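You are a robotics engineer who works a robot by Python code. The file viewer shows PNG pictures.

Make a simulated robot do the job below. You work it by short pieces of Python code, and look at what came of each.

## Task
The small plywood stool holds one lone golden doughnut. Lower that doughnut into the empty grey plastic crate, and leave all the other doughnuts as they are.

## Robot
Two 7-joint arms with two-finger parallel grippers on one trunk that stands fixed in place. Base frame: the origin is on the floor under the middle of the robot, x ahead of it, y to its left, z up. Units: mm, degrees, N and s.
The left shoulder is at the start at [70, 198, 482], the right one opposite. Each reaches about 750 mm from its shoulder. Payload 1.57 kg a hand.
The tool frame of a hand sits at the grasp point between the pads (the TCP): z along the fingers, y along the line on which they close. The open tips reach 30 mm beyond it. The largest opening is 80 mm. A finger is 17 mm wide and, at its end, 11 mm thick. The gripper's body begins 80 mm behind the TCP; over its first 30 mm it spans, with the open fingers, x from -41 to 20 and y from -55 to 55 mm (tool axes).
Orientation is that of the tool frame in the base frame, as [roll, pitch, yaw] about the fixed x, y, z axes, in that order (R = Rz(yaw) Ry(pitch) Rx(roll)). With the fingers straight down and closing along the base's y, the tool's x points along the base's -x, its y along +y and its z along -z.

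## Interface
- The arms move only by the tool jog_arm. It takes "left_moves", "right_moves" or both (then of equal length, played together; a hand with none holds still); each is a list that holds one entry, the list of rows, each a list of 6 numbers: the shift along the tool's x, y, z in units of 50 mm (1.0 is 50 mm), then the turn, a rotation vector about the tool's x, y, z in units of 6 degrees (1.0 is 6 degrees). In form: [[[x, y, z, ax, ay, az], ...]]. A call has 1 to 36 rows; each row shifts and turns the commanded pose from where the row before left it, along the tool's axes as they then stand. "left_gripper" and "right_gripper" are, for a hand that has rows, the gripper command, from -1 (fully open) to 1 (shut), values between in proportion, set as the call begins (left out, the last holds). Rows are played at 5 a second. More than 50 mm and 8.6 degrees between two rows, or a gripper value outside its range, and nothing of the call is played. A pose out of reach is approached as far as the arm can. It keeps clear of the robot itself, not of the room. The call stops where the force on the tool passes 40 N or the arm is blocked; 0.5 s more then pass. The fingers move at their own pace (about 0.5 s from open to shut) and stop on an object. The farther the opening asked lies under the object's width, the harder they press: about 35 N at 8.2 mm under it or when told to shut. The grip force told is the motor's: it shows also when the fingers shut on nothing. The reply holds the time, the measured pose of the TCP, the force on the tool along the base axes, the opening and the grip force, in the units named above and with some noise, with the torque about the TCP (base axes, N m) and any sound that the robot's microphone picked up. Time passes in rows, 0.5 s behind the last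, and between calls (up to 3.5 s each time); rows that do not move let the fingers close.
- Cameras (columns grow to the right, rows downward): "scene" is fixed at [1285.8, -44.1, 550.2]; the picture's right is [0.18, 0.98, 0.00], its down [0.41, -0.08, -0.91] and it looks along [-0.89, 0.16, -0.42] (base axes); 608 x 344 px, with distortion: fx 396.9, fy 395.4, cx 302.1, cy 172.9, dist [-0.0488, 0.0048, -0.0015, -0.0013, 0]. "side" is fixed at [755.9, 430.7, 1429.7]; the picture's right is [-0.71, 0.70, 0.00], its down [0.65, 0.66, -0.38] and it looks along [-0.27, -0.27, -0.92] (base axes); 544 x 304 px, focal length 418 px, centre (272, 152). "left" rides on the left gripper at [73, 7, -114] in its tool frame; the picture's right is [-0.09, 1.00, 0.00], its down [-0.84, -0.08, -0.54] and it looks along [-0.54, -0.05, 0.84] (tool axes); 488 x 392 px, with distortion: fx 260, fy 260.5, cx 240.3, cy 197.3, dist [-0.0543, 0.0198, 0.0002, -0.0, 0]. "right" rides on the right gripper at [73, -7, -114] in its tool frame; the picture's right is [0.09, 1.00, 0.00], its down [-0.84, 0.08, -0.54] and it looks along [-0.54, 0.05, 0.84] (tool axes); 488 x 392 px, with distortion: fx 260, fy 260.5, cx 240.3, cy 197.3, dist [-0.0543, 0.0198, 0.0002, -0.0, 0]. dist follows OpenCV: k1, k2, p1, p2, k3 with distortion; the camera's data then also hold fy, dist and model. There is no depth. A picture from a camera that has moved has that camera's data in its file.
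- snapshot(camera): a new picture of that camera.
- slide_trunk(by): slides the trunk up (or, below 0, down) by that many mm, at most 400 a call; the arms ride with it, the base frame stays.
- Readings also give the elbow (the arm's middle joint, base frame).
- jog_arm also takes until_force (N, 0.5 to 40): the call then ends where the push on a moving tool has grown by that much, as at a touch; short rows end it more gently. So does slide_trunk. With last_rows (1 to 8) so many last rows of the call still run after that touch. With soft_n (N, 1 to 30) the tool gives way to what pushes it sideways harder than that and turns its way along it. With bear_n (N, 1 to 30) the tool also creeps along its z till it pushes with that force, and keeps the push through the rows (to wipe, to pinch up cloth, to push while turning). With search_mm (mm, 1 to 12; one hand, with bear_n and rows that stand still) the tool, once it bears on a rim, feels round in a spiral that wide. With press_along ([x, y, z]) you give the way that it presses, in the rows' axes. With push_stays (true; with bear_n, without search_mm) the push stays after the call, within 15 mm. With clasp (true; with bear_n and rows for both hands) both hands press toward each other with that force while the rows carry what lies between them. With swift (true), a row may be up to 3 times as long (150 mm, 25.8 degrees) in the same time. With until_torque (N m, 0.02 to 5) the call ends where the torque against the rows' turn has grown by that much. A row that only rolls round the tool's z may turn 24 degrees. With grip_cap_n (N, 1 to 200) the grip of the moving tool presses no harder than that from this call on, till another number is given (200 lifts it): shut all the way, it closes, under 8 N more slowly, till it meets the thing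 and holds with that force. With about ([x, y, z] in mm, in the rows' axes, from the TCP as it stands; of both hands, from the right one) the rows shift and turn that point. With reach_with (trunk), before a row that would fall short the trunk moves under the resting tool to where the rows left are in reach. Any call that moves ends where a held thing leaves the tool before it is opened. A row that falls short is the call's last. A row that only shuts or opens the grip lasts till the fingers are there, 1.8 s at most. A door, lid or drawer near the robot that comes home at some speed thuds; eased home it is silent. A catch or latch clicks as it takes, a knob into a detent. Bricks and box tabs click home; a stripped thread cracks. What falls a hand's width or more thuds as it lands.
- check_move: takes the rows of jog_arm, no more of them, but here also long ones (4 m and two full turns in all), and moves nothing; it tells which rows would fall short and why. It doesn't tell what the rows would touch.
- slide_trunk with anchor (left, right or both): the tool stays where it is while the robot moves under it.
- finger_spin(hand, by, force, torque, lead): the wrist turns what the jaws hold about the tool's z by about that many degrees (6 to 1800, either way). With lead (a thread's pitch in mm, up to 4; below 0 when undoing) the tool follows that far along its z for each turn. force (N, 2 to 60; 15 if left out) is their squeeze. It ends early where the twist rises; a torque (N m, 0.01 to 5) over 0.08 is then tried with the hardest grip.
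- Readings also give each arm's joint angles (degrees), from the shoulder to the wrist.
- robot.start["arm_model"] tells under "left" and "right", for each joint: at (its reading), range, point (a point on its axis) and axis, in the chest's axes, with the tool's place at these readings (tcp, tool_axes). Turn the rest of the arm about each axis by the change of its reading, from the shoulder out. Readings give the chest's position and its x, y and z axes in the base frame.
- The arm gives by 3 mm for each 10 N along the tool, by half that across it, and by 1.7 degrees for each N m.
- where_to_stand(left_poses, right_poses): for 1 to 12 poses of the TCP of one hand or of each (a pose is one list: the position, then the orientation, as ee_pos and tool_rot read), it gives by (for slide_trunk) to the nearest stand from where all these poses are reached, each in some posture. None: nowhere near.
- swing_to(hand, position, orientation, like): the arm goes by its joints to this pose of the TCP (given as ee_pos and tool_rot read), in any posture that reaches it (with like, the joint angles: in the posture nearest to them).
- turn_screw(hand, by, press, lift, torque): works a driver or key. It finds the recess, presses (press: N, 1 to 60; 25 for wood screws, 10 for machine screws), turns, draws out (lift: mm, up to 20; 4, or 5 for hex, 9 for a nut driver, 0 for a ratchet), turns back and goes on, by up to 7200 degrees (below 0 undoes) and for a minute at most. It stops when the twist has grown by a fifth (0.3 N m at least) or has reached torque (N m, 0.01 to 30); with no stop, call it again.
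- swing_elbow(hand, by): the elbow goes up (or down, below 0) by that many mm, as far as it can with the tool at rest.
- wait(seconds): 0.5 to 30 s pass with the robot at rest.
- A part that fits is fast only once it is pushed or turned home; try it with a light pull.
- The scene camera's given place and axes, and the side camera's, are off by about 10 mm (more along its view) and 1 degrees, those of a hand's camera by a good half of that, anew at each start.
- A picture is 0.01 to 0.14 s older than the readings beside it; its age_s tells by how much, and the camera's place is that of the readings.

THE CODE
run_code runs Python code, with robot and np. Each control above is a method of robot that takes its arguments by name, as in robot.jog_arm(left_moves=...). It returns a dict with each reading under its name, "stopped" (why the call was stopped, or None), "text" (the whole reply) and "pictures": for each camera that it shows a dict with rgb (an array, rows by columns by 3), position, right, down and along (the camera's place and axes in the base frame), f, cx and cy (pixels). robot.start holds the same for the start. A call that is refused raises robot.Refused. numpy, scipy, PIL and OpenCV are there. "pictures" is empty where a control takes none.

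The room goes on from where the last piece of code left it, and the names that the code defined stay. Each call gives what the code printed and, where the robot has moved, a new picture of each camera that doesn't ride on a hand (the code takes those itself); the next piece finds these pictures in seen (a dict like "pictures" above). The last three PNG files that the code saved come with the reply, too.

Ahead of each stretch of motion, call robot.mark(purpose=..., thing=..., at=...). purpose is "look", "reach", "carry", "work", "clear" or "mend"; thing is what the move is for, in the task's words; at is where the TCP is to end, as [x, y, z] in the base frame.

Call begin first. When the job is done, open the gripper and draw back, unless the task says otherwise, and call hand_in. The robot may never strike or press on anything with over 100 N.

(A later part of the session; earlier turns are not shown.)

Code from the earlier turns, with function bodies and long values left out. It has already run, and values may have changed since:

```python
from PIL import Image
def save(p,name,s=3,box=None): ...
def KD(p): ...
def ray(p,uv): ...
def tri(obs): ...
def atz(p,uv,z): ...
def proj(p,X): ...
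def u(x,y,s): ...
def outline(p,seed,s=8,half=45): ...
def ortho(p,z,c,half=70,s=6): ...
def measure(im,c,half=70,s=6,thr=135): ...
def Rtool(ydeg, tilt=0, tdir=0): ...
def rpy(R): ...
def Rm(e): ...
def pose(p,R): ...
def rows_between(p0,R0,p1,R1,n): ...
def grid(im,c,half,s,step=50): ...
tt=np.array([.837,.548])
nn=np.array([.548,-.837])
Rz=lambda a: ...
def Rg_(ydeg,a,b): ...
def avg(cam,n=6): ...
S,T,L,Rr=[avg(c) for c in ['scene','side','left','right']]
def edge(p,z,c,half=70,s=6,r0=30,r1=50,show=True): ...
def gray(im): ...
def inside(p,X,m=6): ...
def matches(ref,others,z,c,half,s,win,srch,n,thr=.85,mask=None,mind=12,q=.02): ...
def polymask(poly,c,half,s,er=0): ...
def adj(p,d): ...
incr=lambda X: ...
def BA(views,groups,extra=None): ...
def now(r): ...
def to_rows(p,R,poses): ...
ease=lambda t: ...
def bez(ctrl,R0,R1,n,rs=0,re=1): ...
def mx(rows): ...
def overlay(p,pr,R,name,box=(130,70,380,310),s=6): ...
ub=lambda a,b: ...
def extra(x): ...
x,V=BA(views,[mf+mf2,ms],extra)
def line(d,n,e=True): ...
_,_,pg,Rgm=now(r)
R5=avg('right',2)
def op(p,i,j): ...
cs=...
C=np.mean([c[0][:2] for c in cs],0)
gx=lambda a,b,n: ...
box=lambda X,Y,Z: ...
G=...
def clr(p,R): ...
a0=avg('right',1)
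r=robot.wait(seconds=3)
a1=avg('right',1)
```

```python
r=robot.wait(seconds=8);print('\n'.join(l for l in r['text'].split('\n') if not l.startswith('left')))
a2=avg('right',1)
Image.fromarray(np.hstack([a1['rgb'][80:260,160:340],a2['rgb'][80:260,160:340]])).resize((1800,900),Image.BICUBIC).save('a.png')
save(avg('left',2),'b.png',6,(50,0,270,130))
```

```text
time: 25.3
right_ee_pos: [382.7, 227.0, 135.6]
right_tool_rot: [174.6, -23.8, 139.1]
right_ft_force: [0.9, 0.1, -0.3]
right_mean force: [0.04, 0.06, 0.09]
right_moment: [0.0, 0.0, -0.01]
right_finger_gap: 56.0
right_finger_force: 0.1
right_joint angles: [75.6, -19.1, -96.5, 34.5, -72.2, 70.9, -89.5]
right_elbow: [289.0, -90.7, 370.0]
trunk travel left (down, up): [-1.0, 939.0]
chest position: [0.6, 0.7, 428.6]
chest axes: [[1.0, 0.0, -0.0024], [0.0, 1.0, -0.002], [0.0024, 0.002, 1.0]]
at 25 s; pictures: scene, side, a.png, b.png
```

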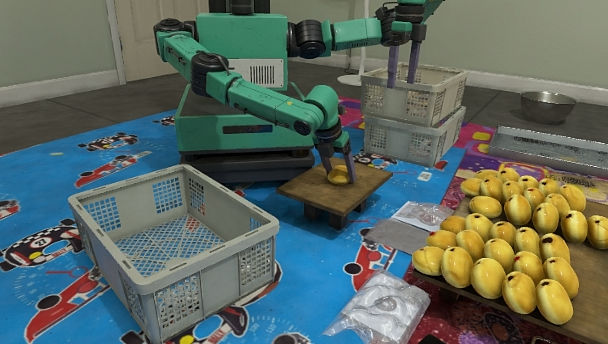

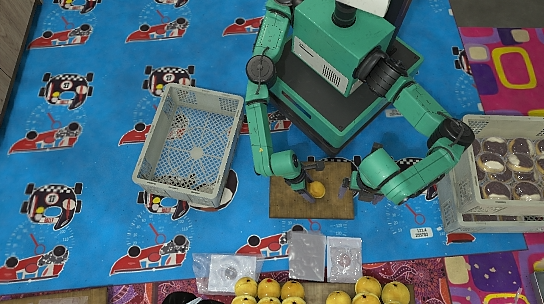

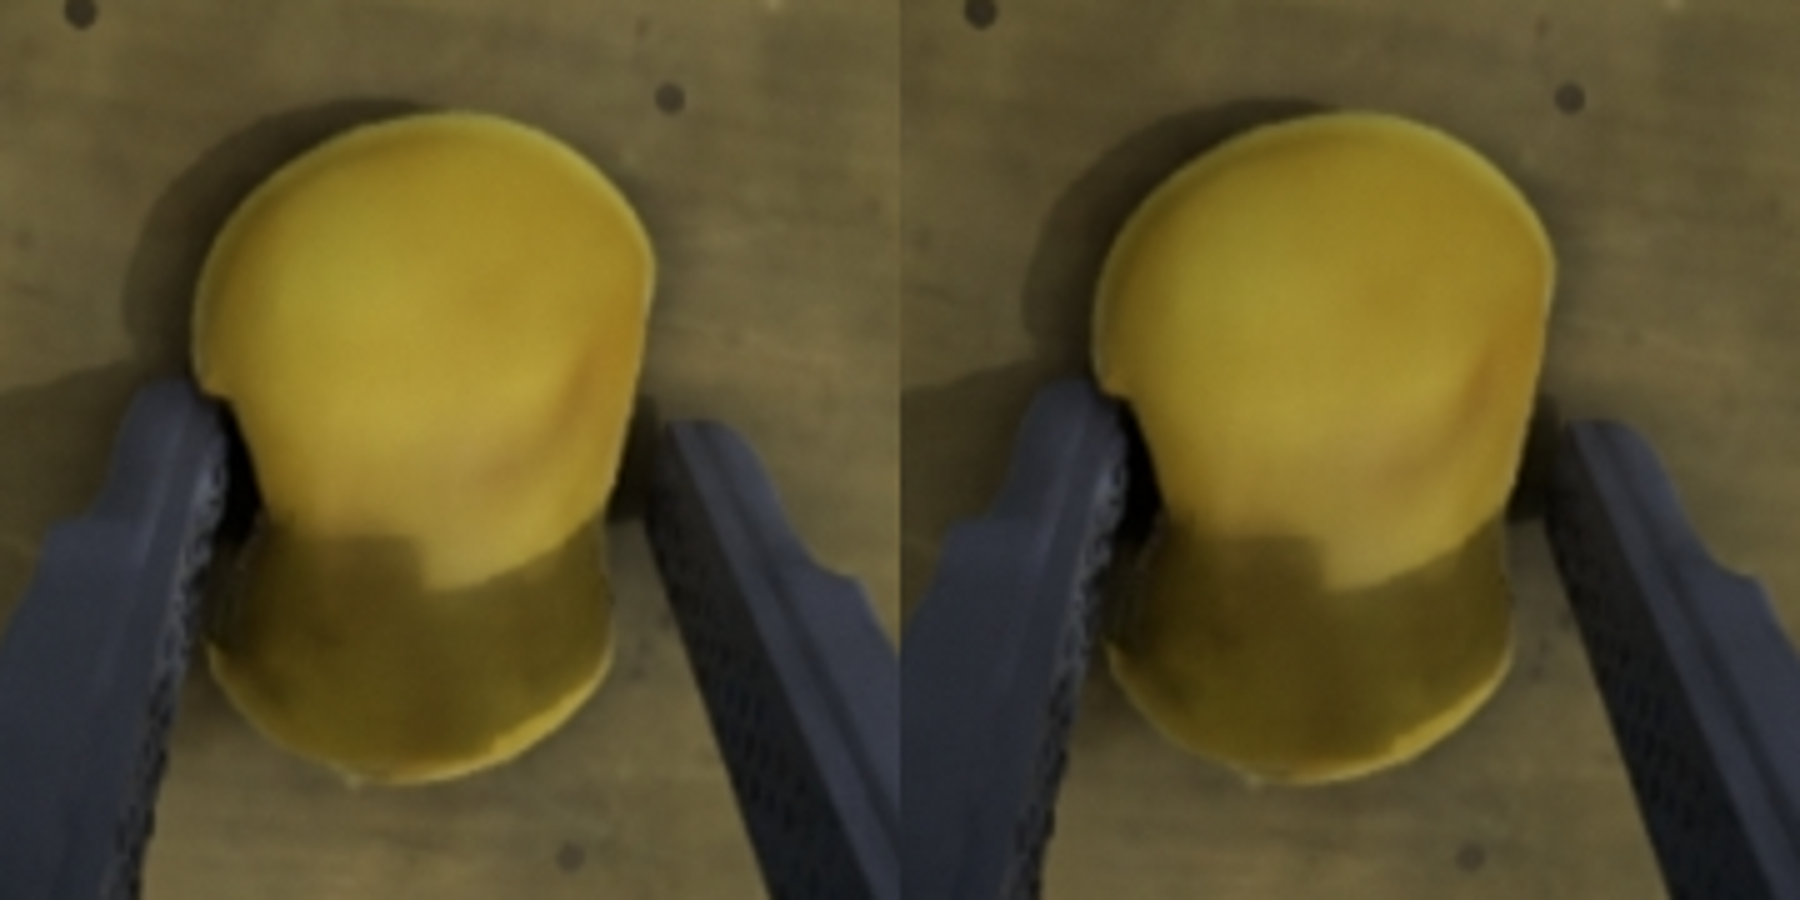

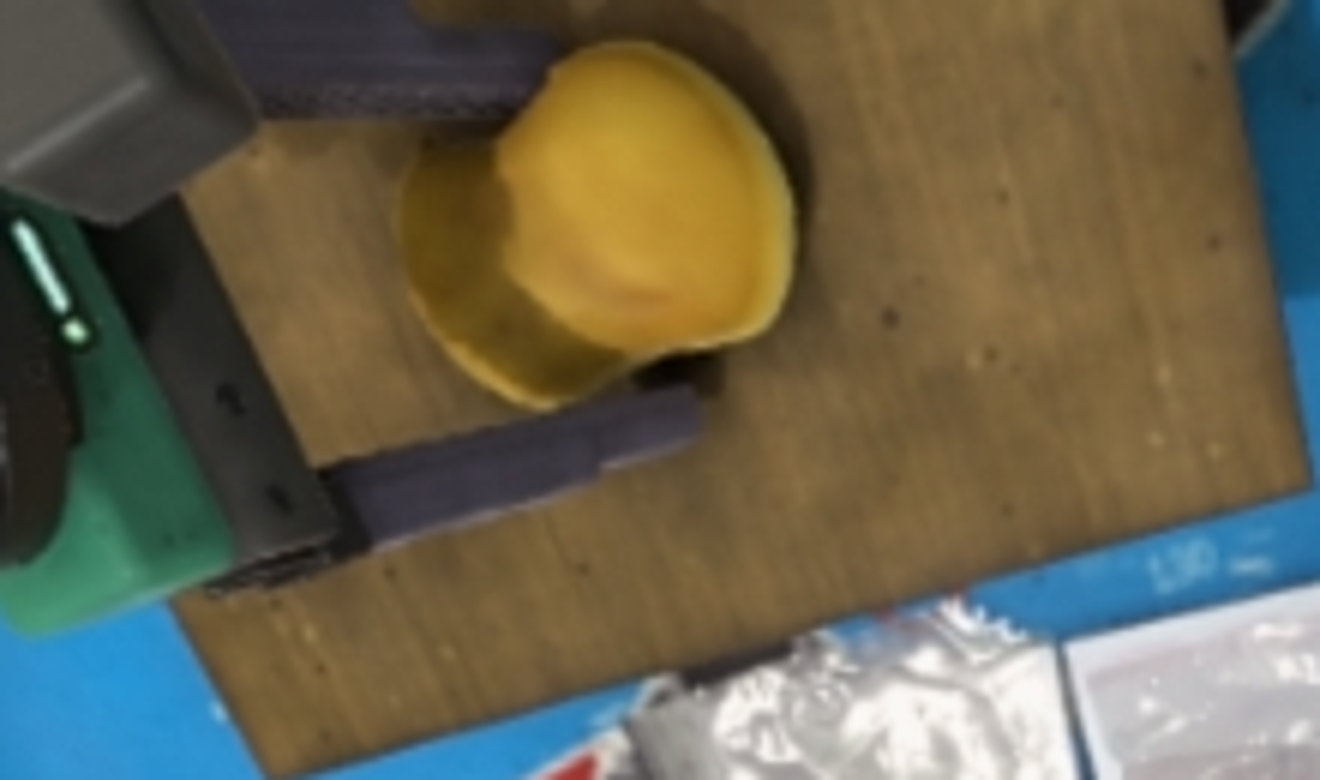

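```python
def show(r): print('\n'.join(l for l in r['text'].split('\n') if not l.startswith(('left','chest','trunk'))))
robot.mark(purpose='mend',thing='golden doughnut',at=pg.round().tolist())
r=robot.jog_arm(right_moves=[[[0]*6]],right_gripper=0.05,grip_cap_n=2.5);show(r)
save(avg('right',1),'a.png',5,(160,80,340,260))
```

```text
time: 26.7
right_ee_pos: [382.9, 226.5, 135.8]
right_tool_rot: [174.7, -24.0, 139.0]
right_ft_force: [-0.6, 0.8, -1.3]
right_mean force: [-0.15, 0.11, -0.03]
right_moment: [0.0, -0.02, 0.01]
right_finger_gap: 42.3
right_finger_force: 2.5
right_joint angles: [75.5, -18.9, -96.3, 34.6, -72.1, 71.0, -89.6]
right_elbow: [291.9, -91.0, 367.0]
right joints allow a turn about the tool's z of: [260.0, -80.0]
at 27 s; pictures: scene, side, a.png
```

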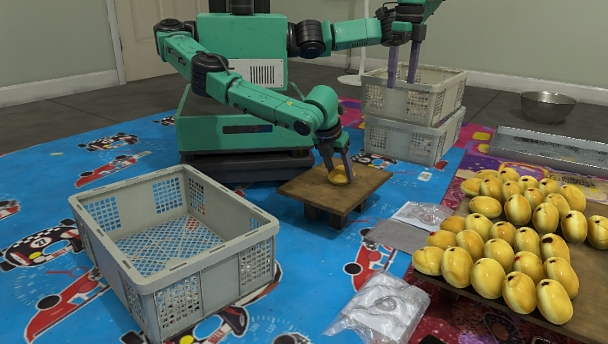

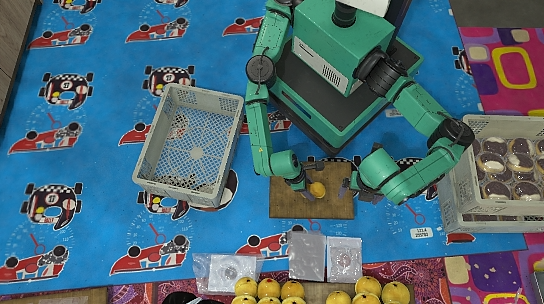

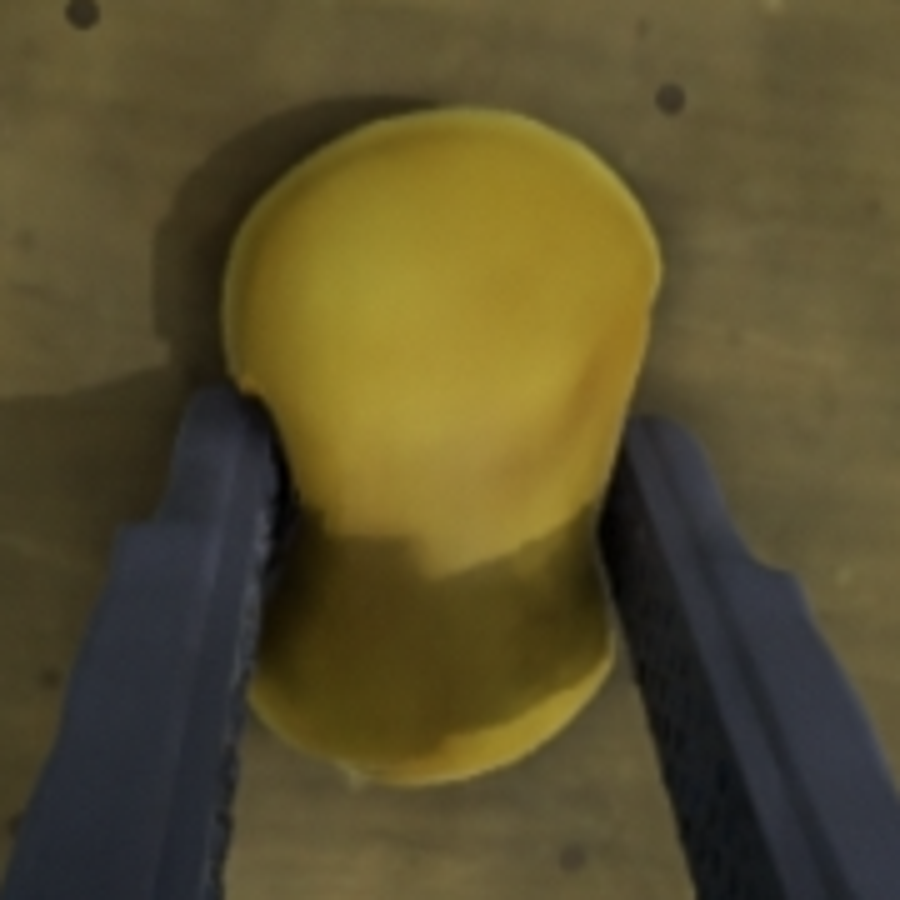

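```python
_,_,pg,Rgm=now(r)
Rp=Rz(-65)@Rgm;q=np.array([530,-182,40.])
robot.mark(purpose='carry',thing='golden doughnut into the empty grey plastic crate',at=q.tolist())
r=robot.jog_arm(right_moves=[line(Rgm.T@np.array([6,-8,30.]),4)]);show(r)
save(avg('right',1),'a.png',5,(160,80,340,260));save(avg('scene',1),'c.png',10,(290,120,400,210))
```

```text
time: 28.6
right_ee_pos: [388.5, 216.9, 165.7]
right_tool_rot: [174.9, -24.0, 139.3]
right_ft_force: [-0.1, 0.3, 0.4]
right_moment: [-0.01, 0.04, 0.03]
right_finger_gap: 36.7
right_finger_force: 2.4
right_joint angles: [79.2, -16.4, -94.5, 38.2, -71.2, 73.9, -88.1]
right_elbow: [299.5, -100.9, 385.8]
right joints allow a turn about the tool's z of: [260.0, -80.0]
stopped in row 4 (right hand): the held thing left the tool; the commanded pose is now the measured one
at 29 s; pictures: scene, side, a.png, c.png
```

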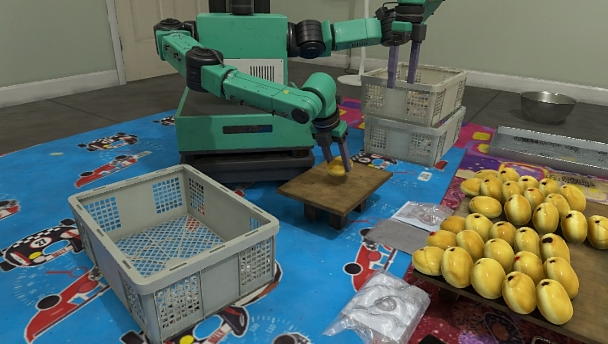

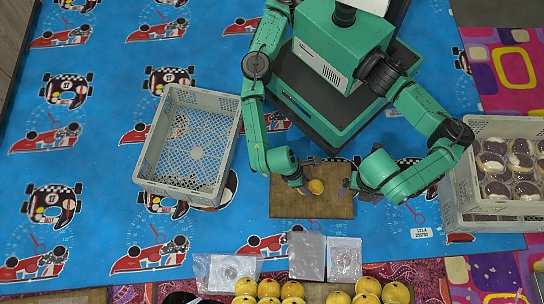

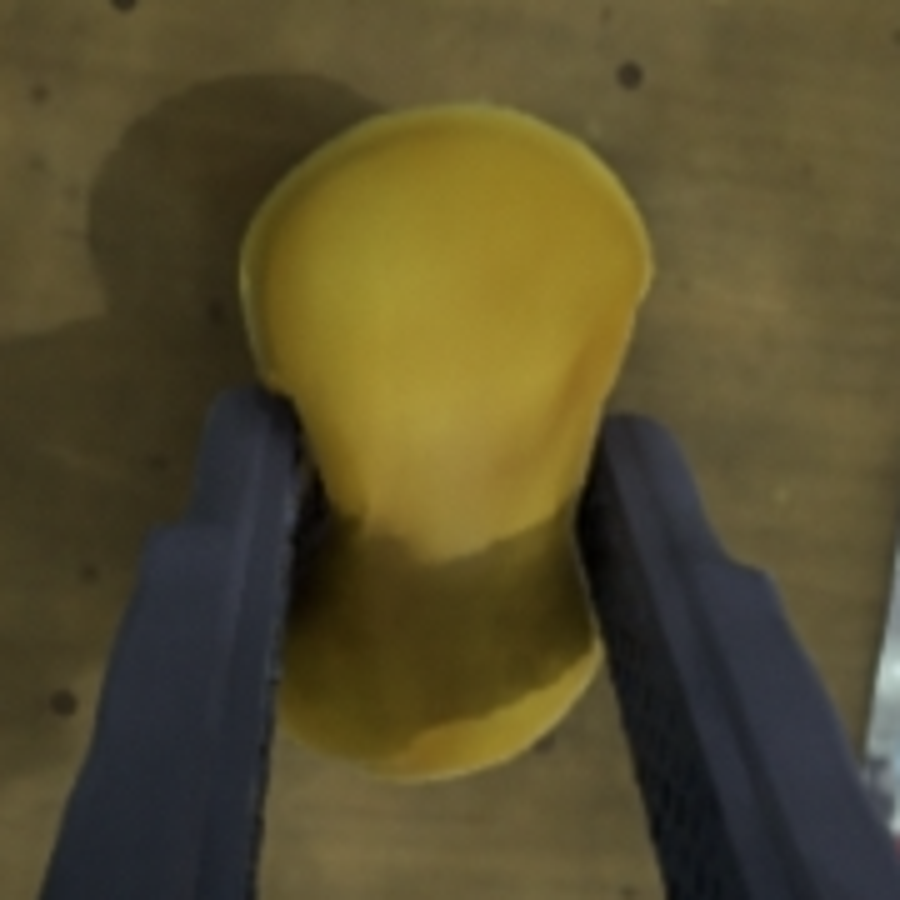

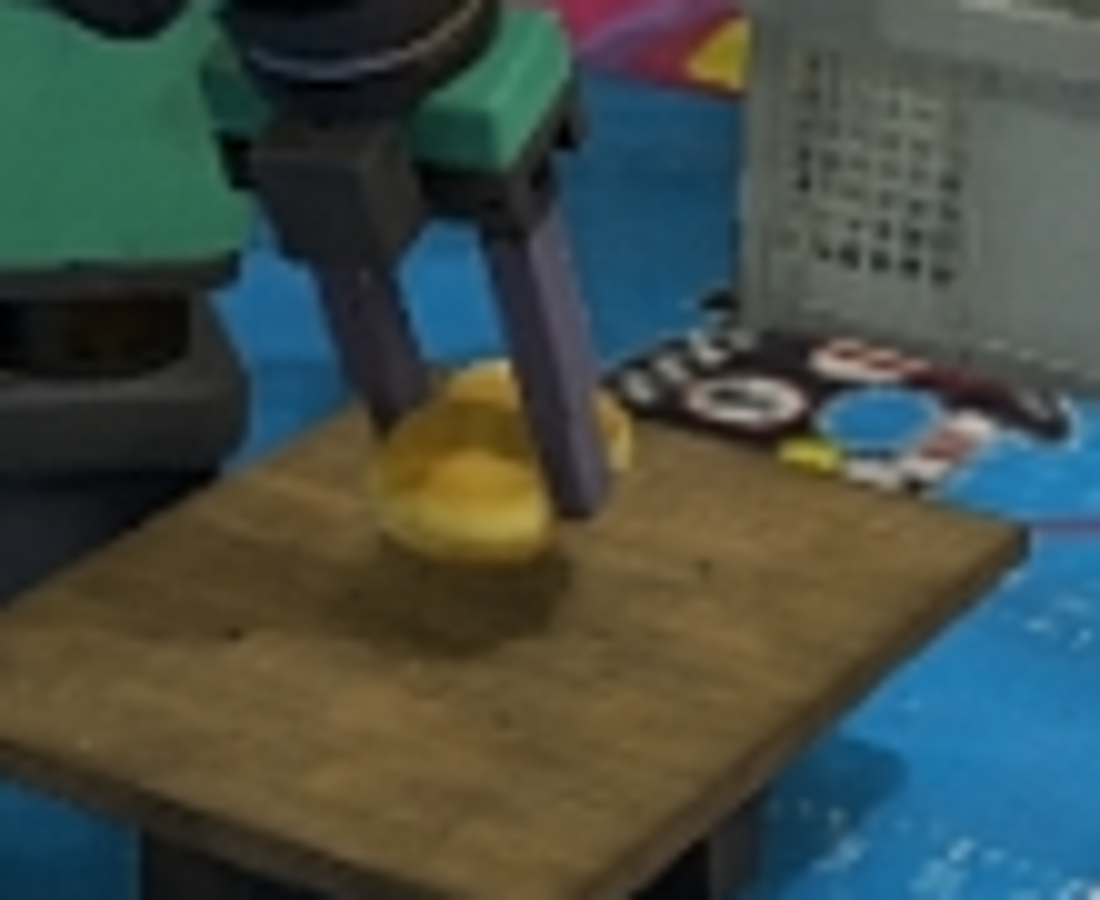

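```python
a0=avg('right',1)
r=robot.wait(seconds=1);show(r)
a1=avg('right',1)
Image.fromarray(np.hstack([a0['rgb'][80:260,160:340],a1['rgb'][80:260,160:340]])).resize((1800,900),Image.BICUBIC).save('a.png')
save(avg('scene',1),'c.png',10,(290,120,400,210))
```

```text
time: 29.6
right_ee_pos: [388.5, 217.0, 165.7]
right_tool_rot: [174.9, -24.0, 139.3]
right_ft_force: [0.8, 0.3, 0.2]
right_mean force: [0.07, 0.02, -0.19]
right_moment: [0.01, 0.01, -0.01]
right_finger_gap: 36.5
right_finger_force: 1.9
right_joint angles: [79.2, -16.4, -94.5, 38.2, -71.2, 73.9, -88.1]
right_elbow: [299.5, -100.9, 385.8]
at 30 s; pictures: scene, side, a.png, c.png
```

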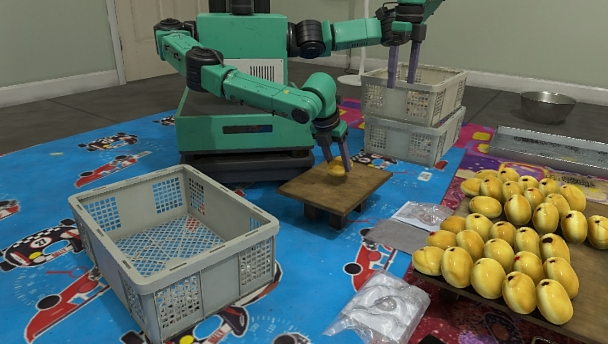

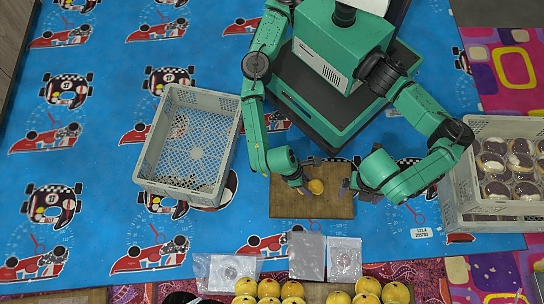

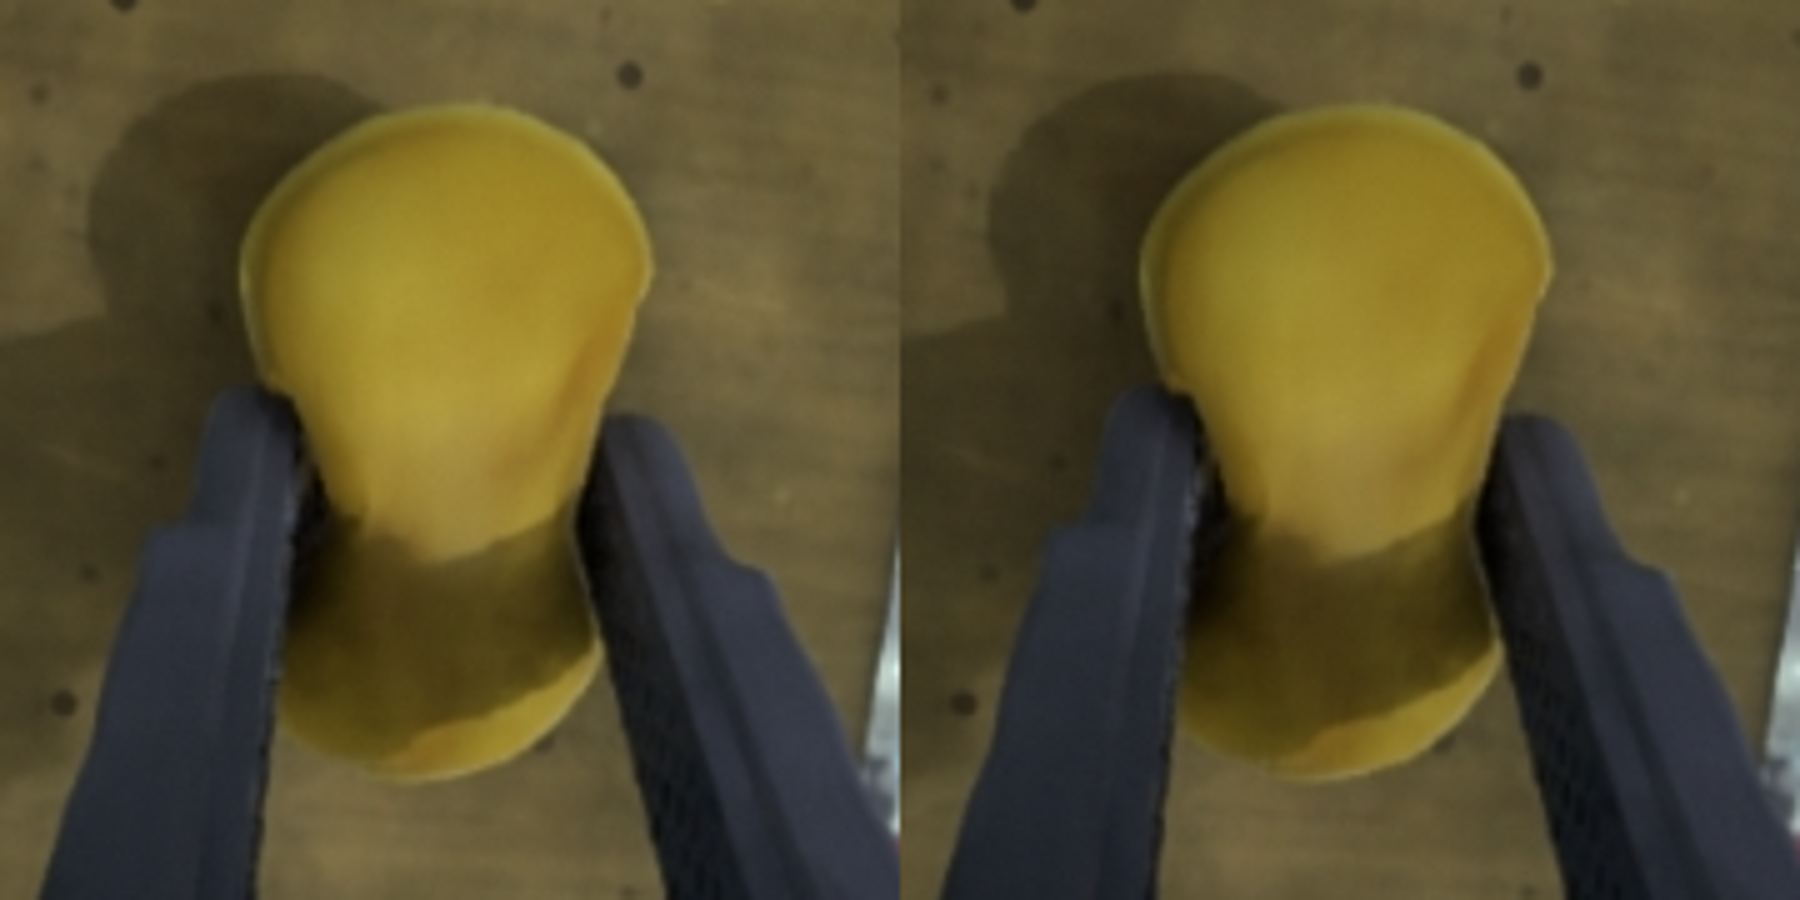

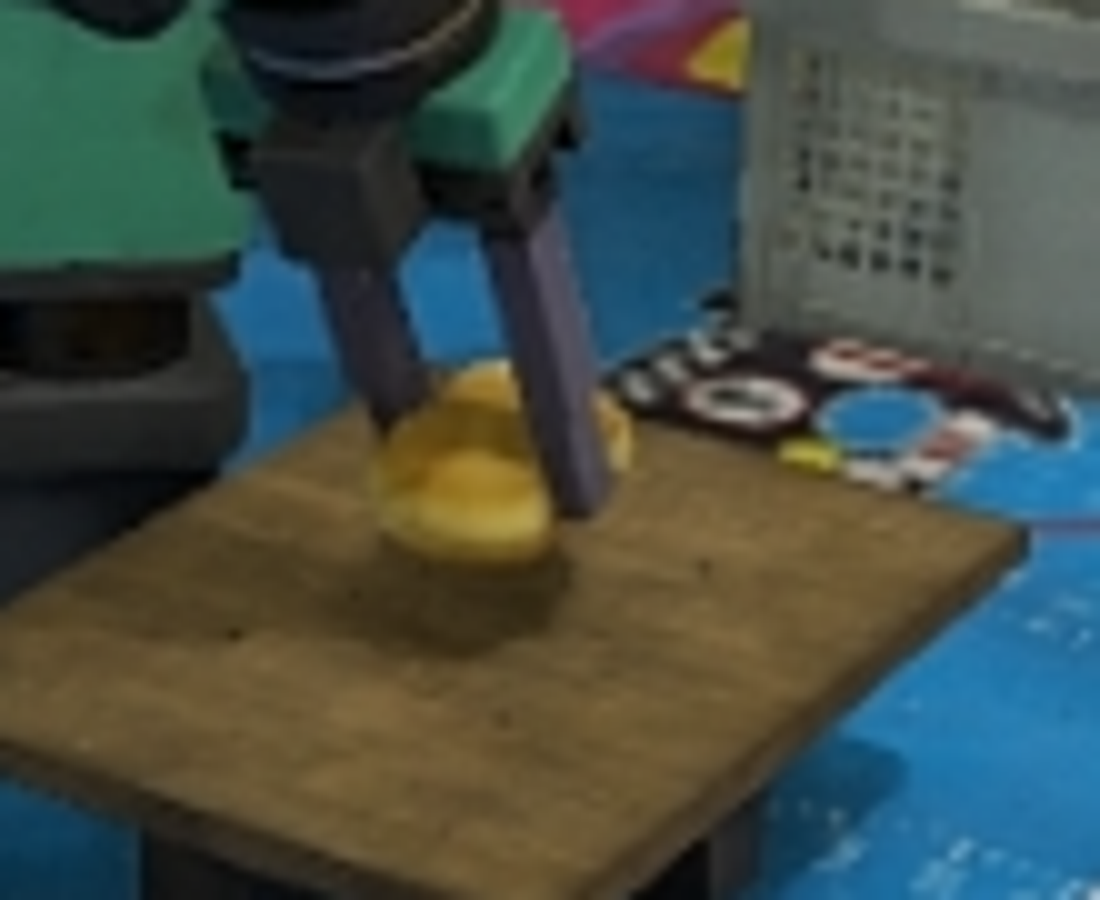

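```python
_,_,p0,R0=now(r);q1=np.array([530,-182,54.])
path=bez([p0,p0+[30,-50,90],[490,-20,270],[535,-205,290],[530,-182,200],q1],R0,Rp,24,0,.7)
for p_,R_ in path[::1]:
    dc=p_+R_[:,2]*24;print(p_.round(),'n',round((dc[:2]-C)@nn),'bottom',round(p_[2]-38),clr(p_,R_) if (dc[:2]-C)@nn>-200 else '')
rows=to_rows(p0,R0,path);ck=robot.check_move(right_moves=[rows])['text'];print(mx(rows),ck)
ok=all((clr(p_,R_) is None or clr(p_,R_)>25) and (p_[2]-38>175 or (p_[:2]+R_[:2,2]*24-C)@nn>-55) for p_,R_ in path if (p_[:2]-C)@nn>-200)
print(ok)
if ok and ck.startswith('every'):
    r=robot.jog_arm(right_moves=[rows]);show(r)
    R6=avg('right',2);save(R6,'a.png',2)
```

```text
[389. 216. 168.] n -430 bottom 130 
[392. 211. 175.] n -424 bottom 137 
[396. 202. 185.] n -415 bottom 147 
[403. 189. 197.] n -401 bottom 159 
[410. 172. 209.] n -381 bottom 171 
[420. 150. 220.] n -358 bottom 182 
[430. 124. 230.] n -331 bottom 192 
[441.  95. 239.] n -300 bottom 201 
[452.  64. 246.] n -267 bottom 208 
[464.  31. 252.] n -233 bottom 214 
[476.  -4. 255.] n -197 bottom 217 None
[487. -40. 256.] n -160 bottom 218 None
[498. -75. 253.] n -123 bottom 215 None
[ 509. -109.  245.] n -88 bottom 207 None
[ 518. -140.  229.] n -57 bottom 191 None
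[ 525. -163.  205.] n -33 bottom 167 None
[ 528. -176.  176.] n -21 bottom 138 50
[ 530. -181.  147.] n -16 bottom 109 55
[ 530. -182.  121.] n -14 bottom 83 57
[ 530. -182.   98.] n -14 bottom 60 57
[ 530. -182.   80.] n -14 bottom 42 44
[ 530. -182.   66.] n -15 bottom 28 41
[ 530. -182.   57.] n -15 bottom 19 39
[ 530. -182.   54.] n -15 bottom 16 39
(np.float64(37.2), np.float64(5.8)) every row is in reach
True
time: 34.7
right_ee_pos: [528.9, -181.1, 54.4]
right_tool_rot: [174.5, -24.4, 74.2]
right_ft_force: [0.0, 0.5, -0.1]
right_moment: [0.0, -0.04, 0.04]
right_finger_gap: 36.5
right_finger_force: 2.1
right_joint angles: [65.4, 47.7, -92.0, 64.0, -73.7, 48.0, -67.9]
right_elbow: [239.6, -363.9, 352.1]
right joints allow a turn about the tool's z of: [260.0, -100.0]
at 35 s; pictures: scene, side, a.png
```

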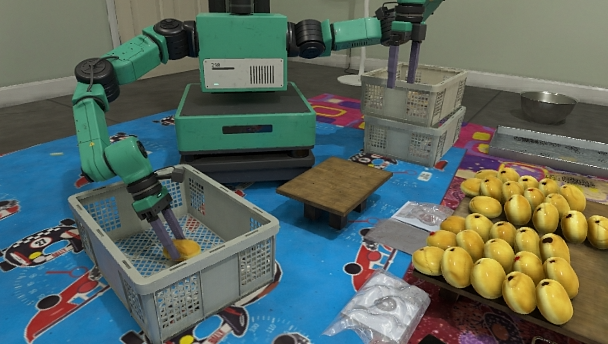

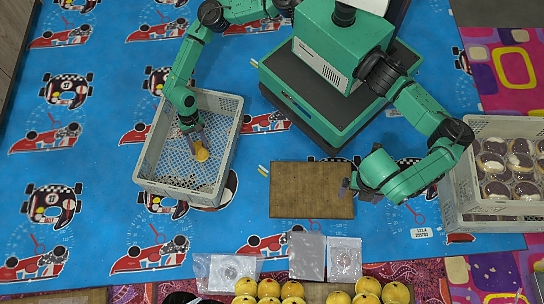

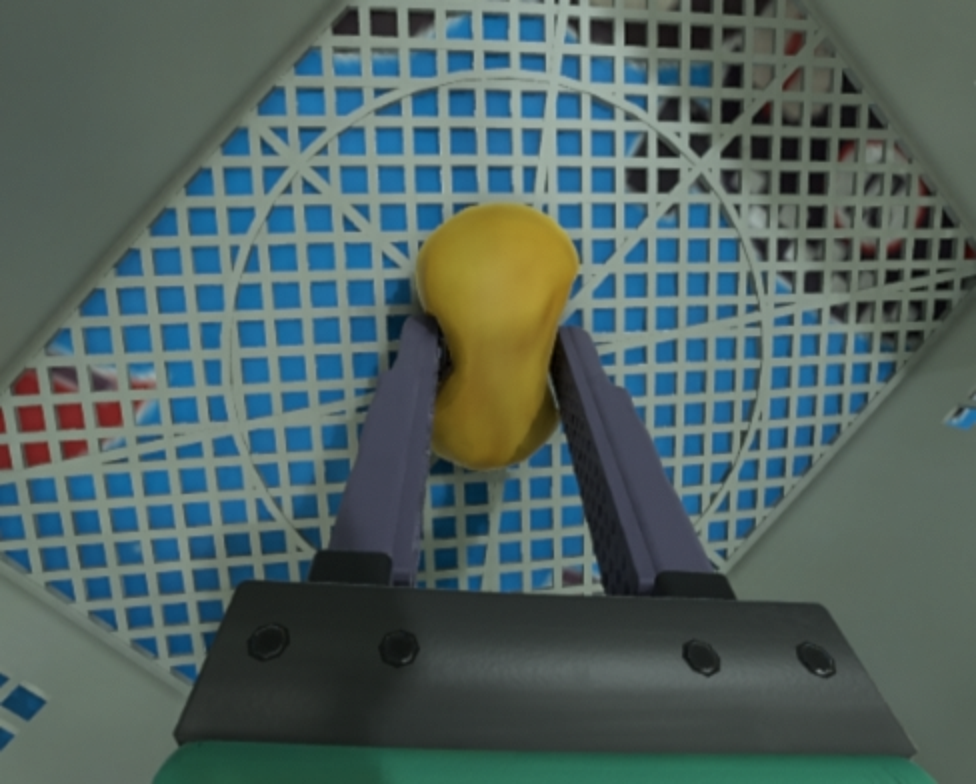

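```python
_,_,p0,R0=now(r)
r=robot.jog_arm(right_moves=[line(R0.T@np.array([0,0,-16.]),6,False)],until_force=2);show(r)
R7=avg('right',2);save(R7,'a.png',2)
q6,q7=adj(R6,x[18:24]),adj(R7,x[18:24])
c=(545,-182);mask=np.ones((440,440),bool);yy,xx=np.mgrid[:440,:440]
dx=(yy-220)/2;dy=(xx-220)/2;mask=(np.hypot(dx,dy)>62)&(np.hypot(dx,dy)<105)&(dx*.3+dy*.95>5)
for z in range(-6,12,2):
    a=gray(ortho(V['R1'],z,c,110,2))[...,0];b=gray(ortho(q7,z,c,110,2))[...,0]
    best=max((np.corrcoef(np.roll(a,(i,j),(0,1))[mask],b[mask])[0,1],i,j) for i in range(-8,9) for j in range(-8,9));print(z,np.round(best,3))
save(avg('scene',1),'c.png',10,(130,200,240,290))
```

```text
time: 36.9
right_ee_pos: [528.8, -181.7, 39.2]
right_tool_rot: [174.5, -24.4, 74.2]
right_ft_force: [0.6, 0.1, 1.1]
right_moment: [-0.01, -0.03, -0.01]
right_finger_gap: 36.5
right_finger_force: 2.1
right_joint angles: [63.6, 46.5, -91.8, 61.8, -73.1, 46.8, -69.6]
right_elbow: [243.0, -358.8, 342.4]
right joints allow a turn about the tool's z of: [260.0, -100.0]
stopped in row 6 (right hand): the force on the tool changed by as much as was asked; the commanded pose now lies on the row's line, as far along as the tool got
-6 [ 0.798 -6.     5.   ]
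-4 [ 0.85 -5.    4.  ]
-2 [ 0.891 -5.     4.   ]
0 [ 0.916 -4.     4.   ]
2 [ 0.913 -3.     4.   ]
4 [ 0.891 -3.     4.   ]
6 [ 0.838 -2.     4.   ]
8 [ 0.768 -2.     3.   ]
10 [ 0.685 -1.     3.   ]
at 37 s; pictures: scene, side, a.png, c.png
```

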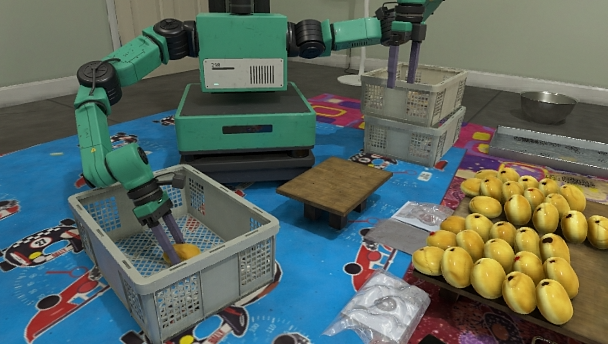

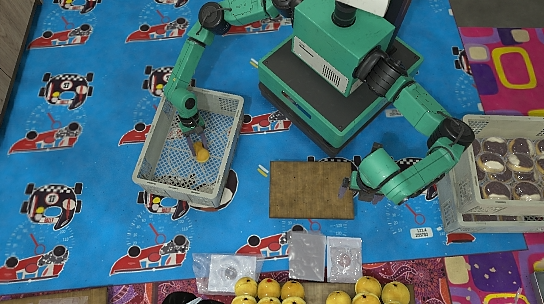

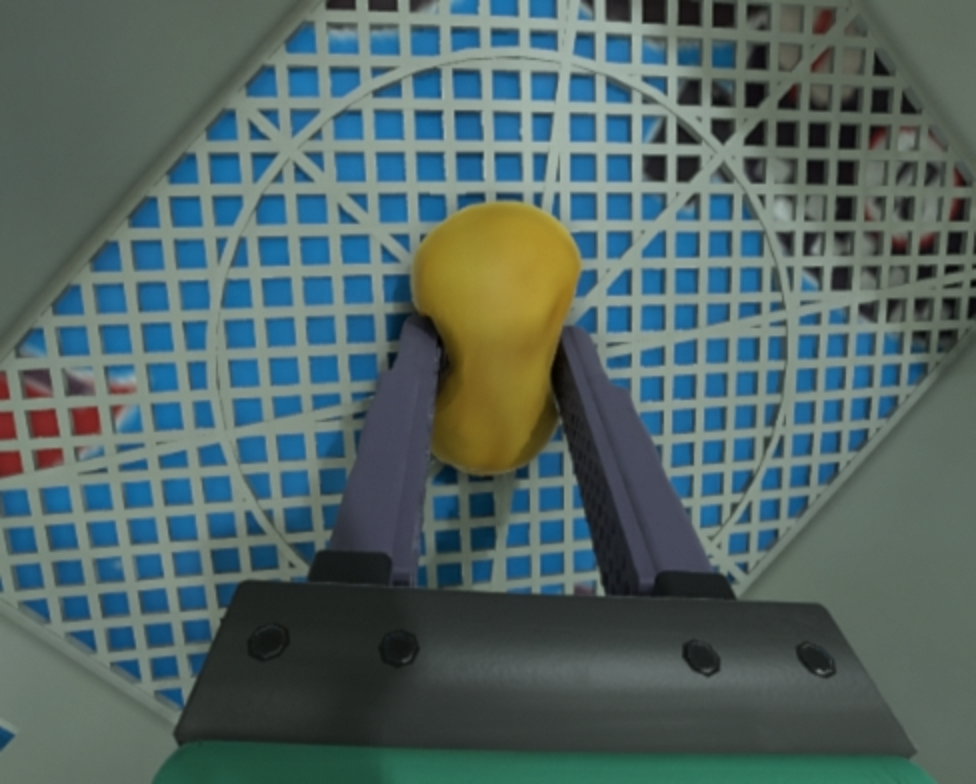

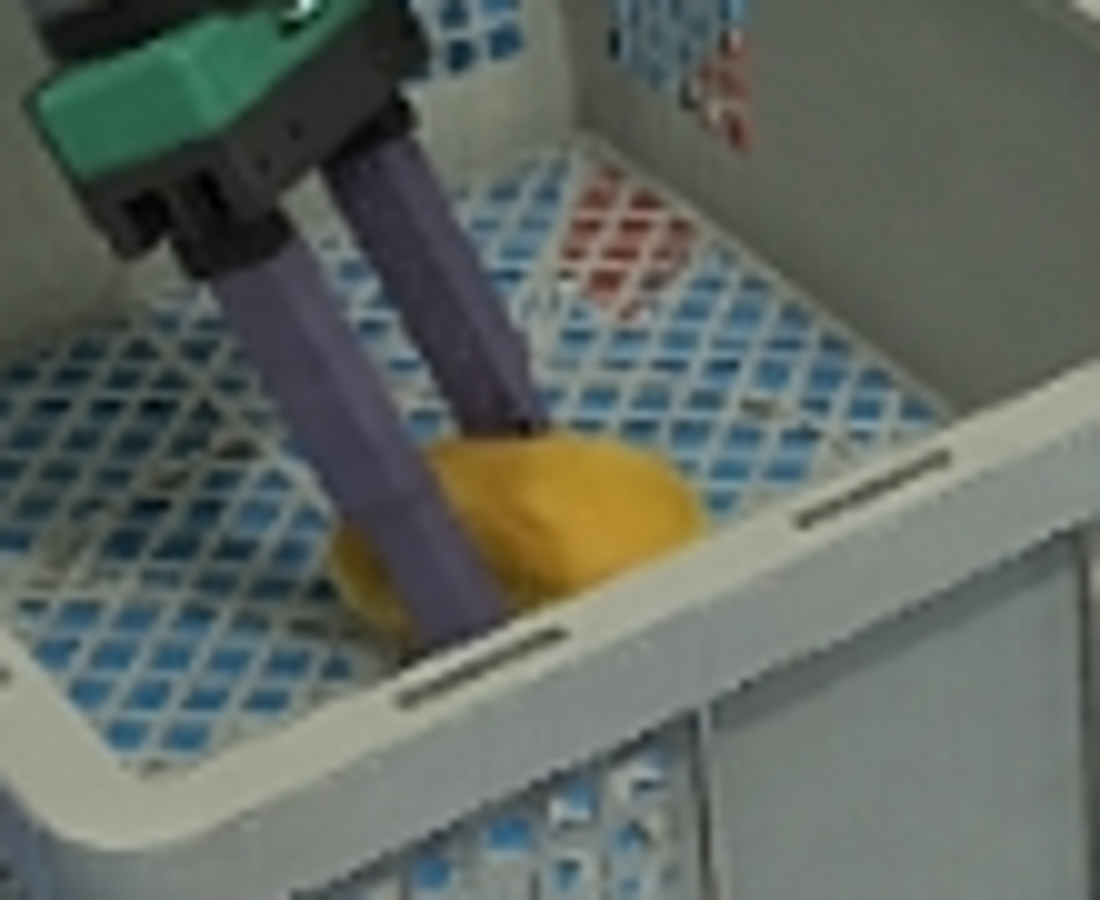

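```python
_,_,p0,R0=now(r);end=np.array([505,-205,290.])
path=bez([p0,p0+[0,-5,130],end],R0,R0,11);rows=to_rows(p0,R0,path)
print([clr(*a) for a in path],mx(rows),robot.check_move(right_moves=[rows])['text'])
robot.mark(purpose='clear',thing='golden doughnut in the grey plastic crate',at=end.tolist())
r=robot.jog_arm(right_moves=[[[0]*6]],right_gripper=-1);print(r['right_finger_gap'],r['right_ft_force'],r['stopped'])
if r['right_finger_gap']>70:
    r=robot.jog_arm(right_moves=[rows]);show(r)
save(avg('right',2),'a.png',2)
S9,T9=avg('scene',3),avg('side',3)
Image.fromarray(np.vstack([S['rgb'],S9['rgb']])).resize((1216,1376),Image.BICUBIC).save('b.png')
Image.fromarray(np.vstack([T['rgb'],T9['rgb']])).resize((1360,1520),Image.BICUBIC).save('c.png')
```

```text
[38, 40, 44, 58, 59, 60, None, None, None, None, None] (np.float64(34.5), np.float64(0.0)) every row is in reach
80.2 [0.3, -0.2, -0.7] None
time: 40.3
right_ee_pos: [506.5, -202.5, 289.7]
right_tool_rot: [174.6, -24.3, 74.2]
right_ft_force: [0.3, -0.4, -0.5]
right_moment: [-0.01, 0.02, -0.02]
right_finger_gap: 80.2
right_finger_force: 0.0
right_joint angles: [92.1, 62.5, -86.1, 83.7, -73.6, 76.8, -52.9]
right_elbow: [208.8, -408.9, 436.5]
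right joints allow a turn about the tool's z of: [220.0, -120.0]
at 40 s; pictures: scene, side, a.png, b.png, c.png
```

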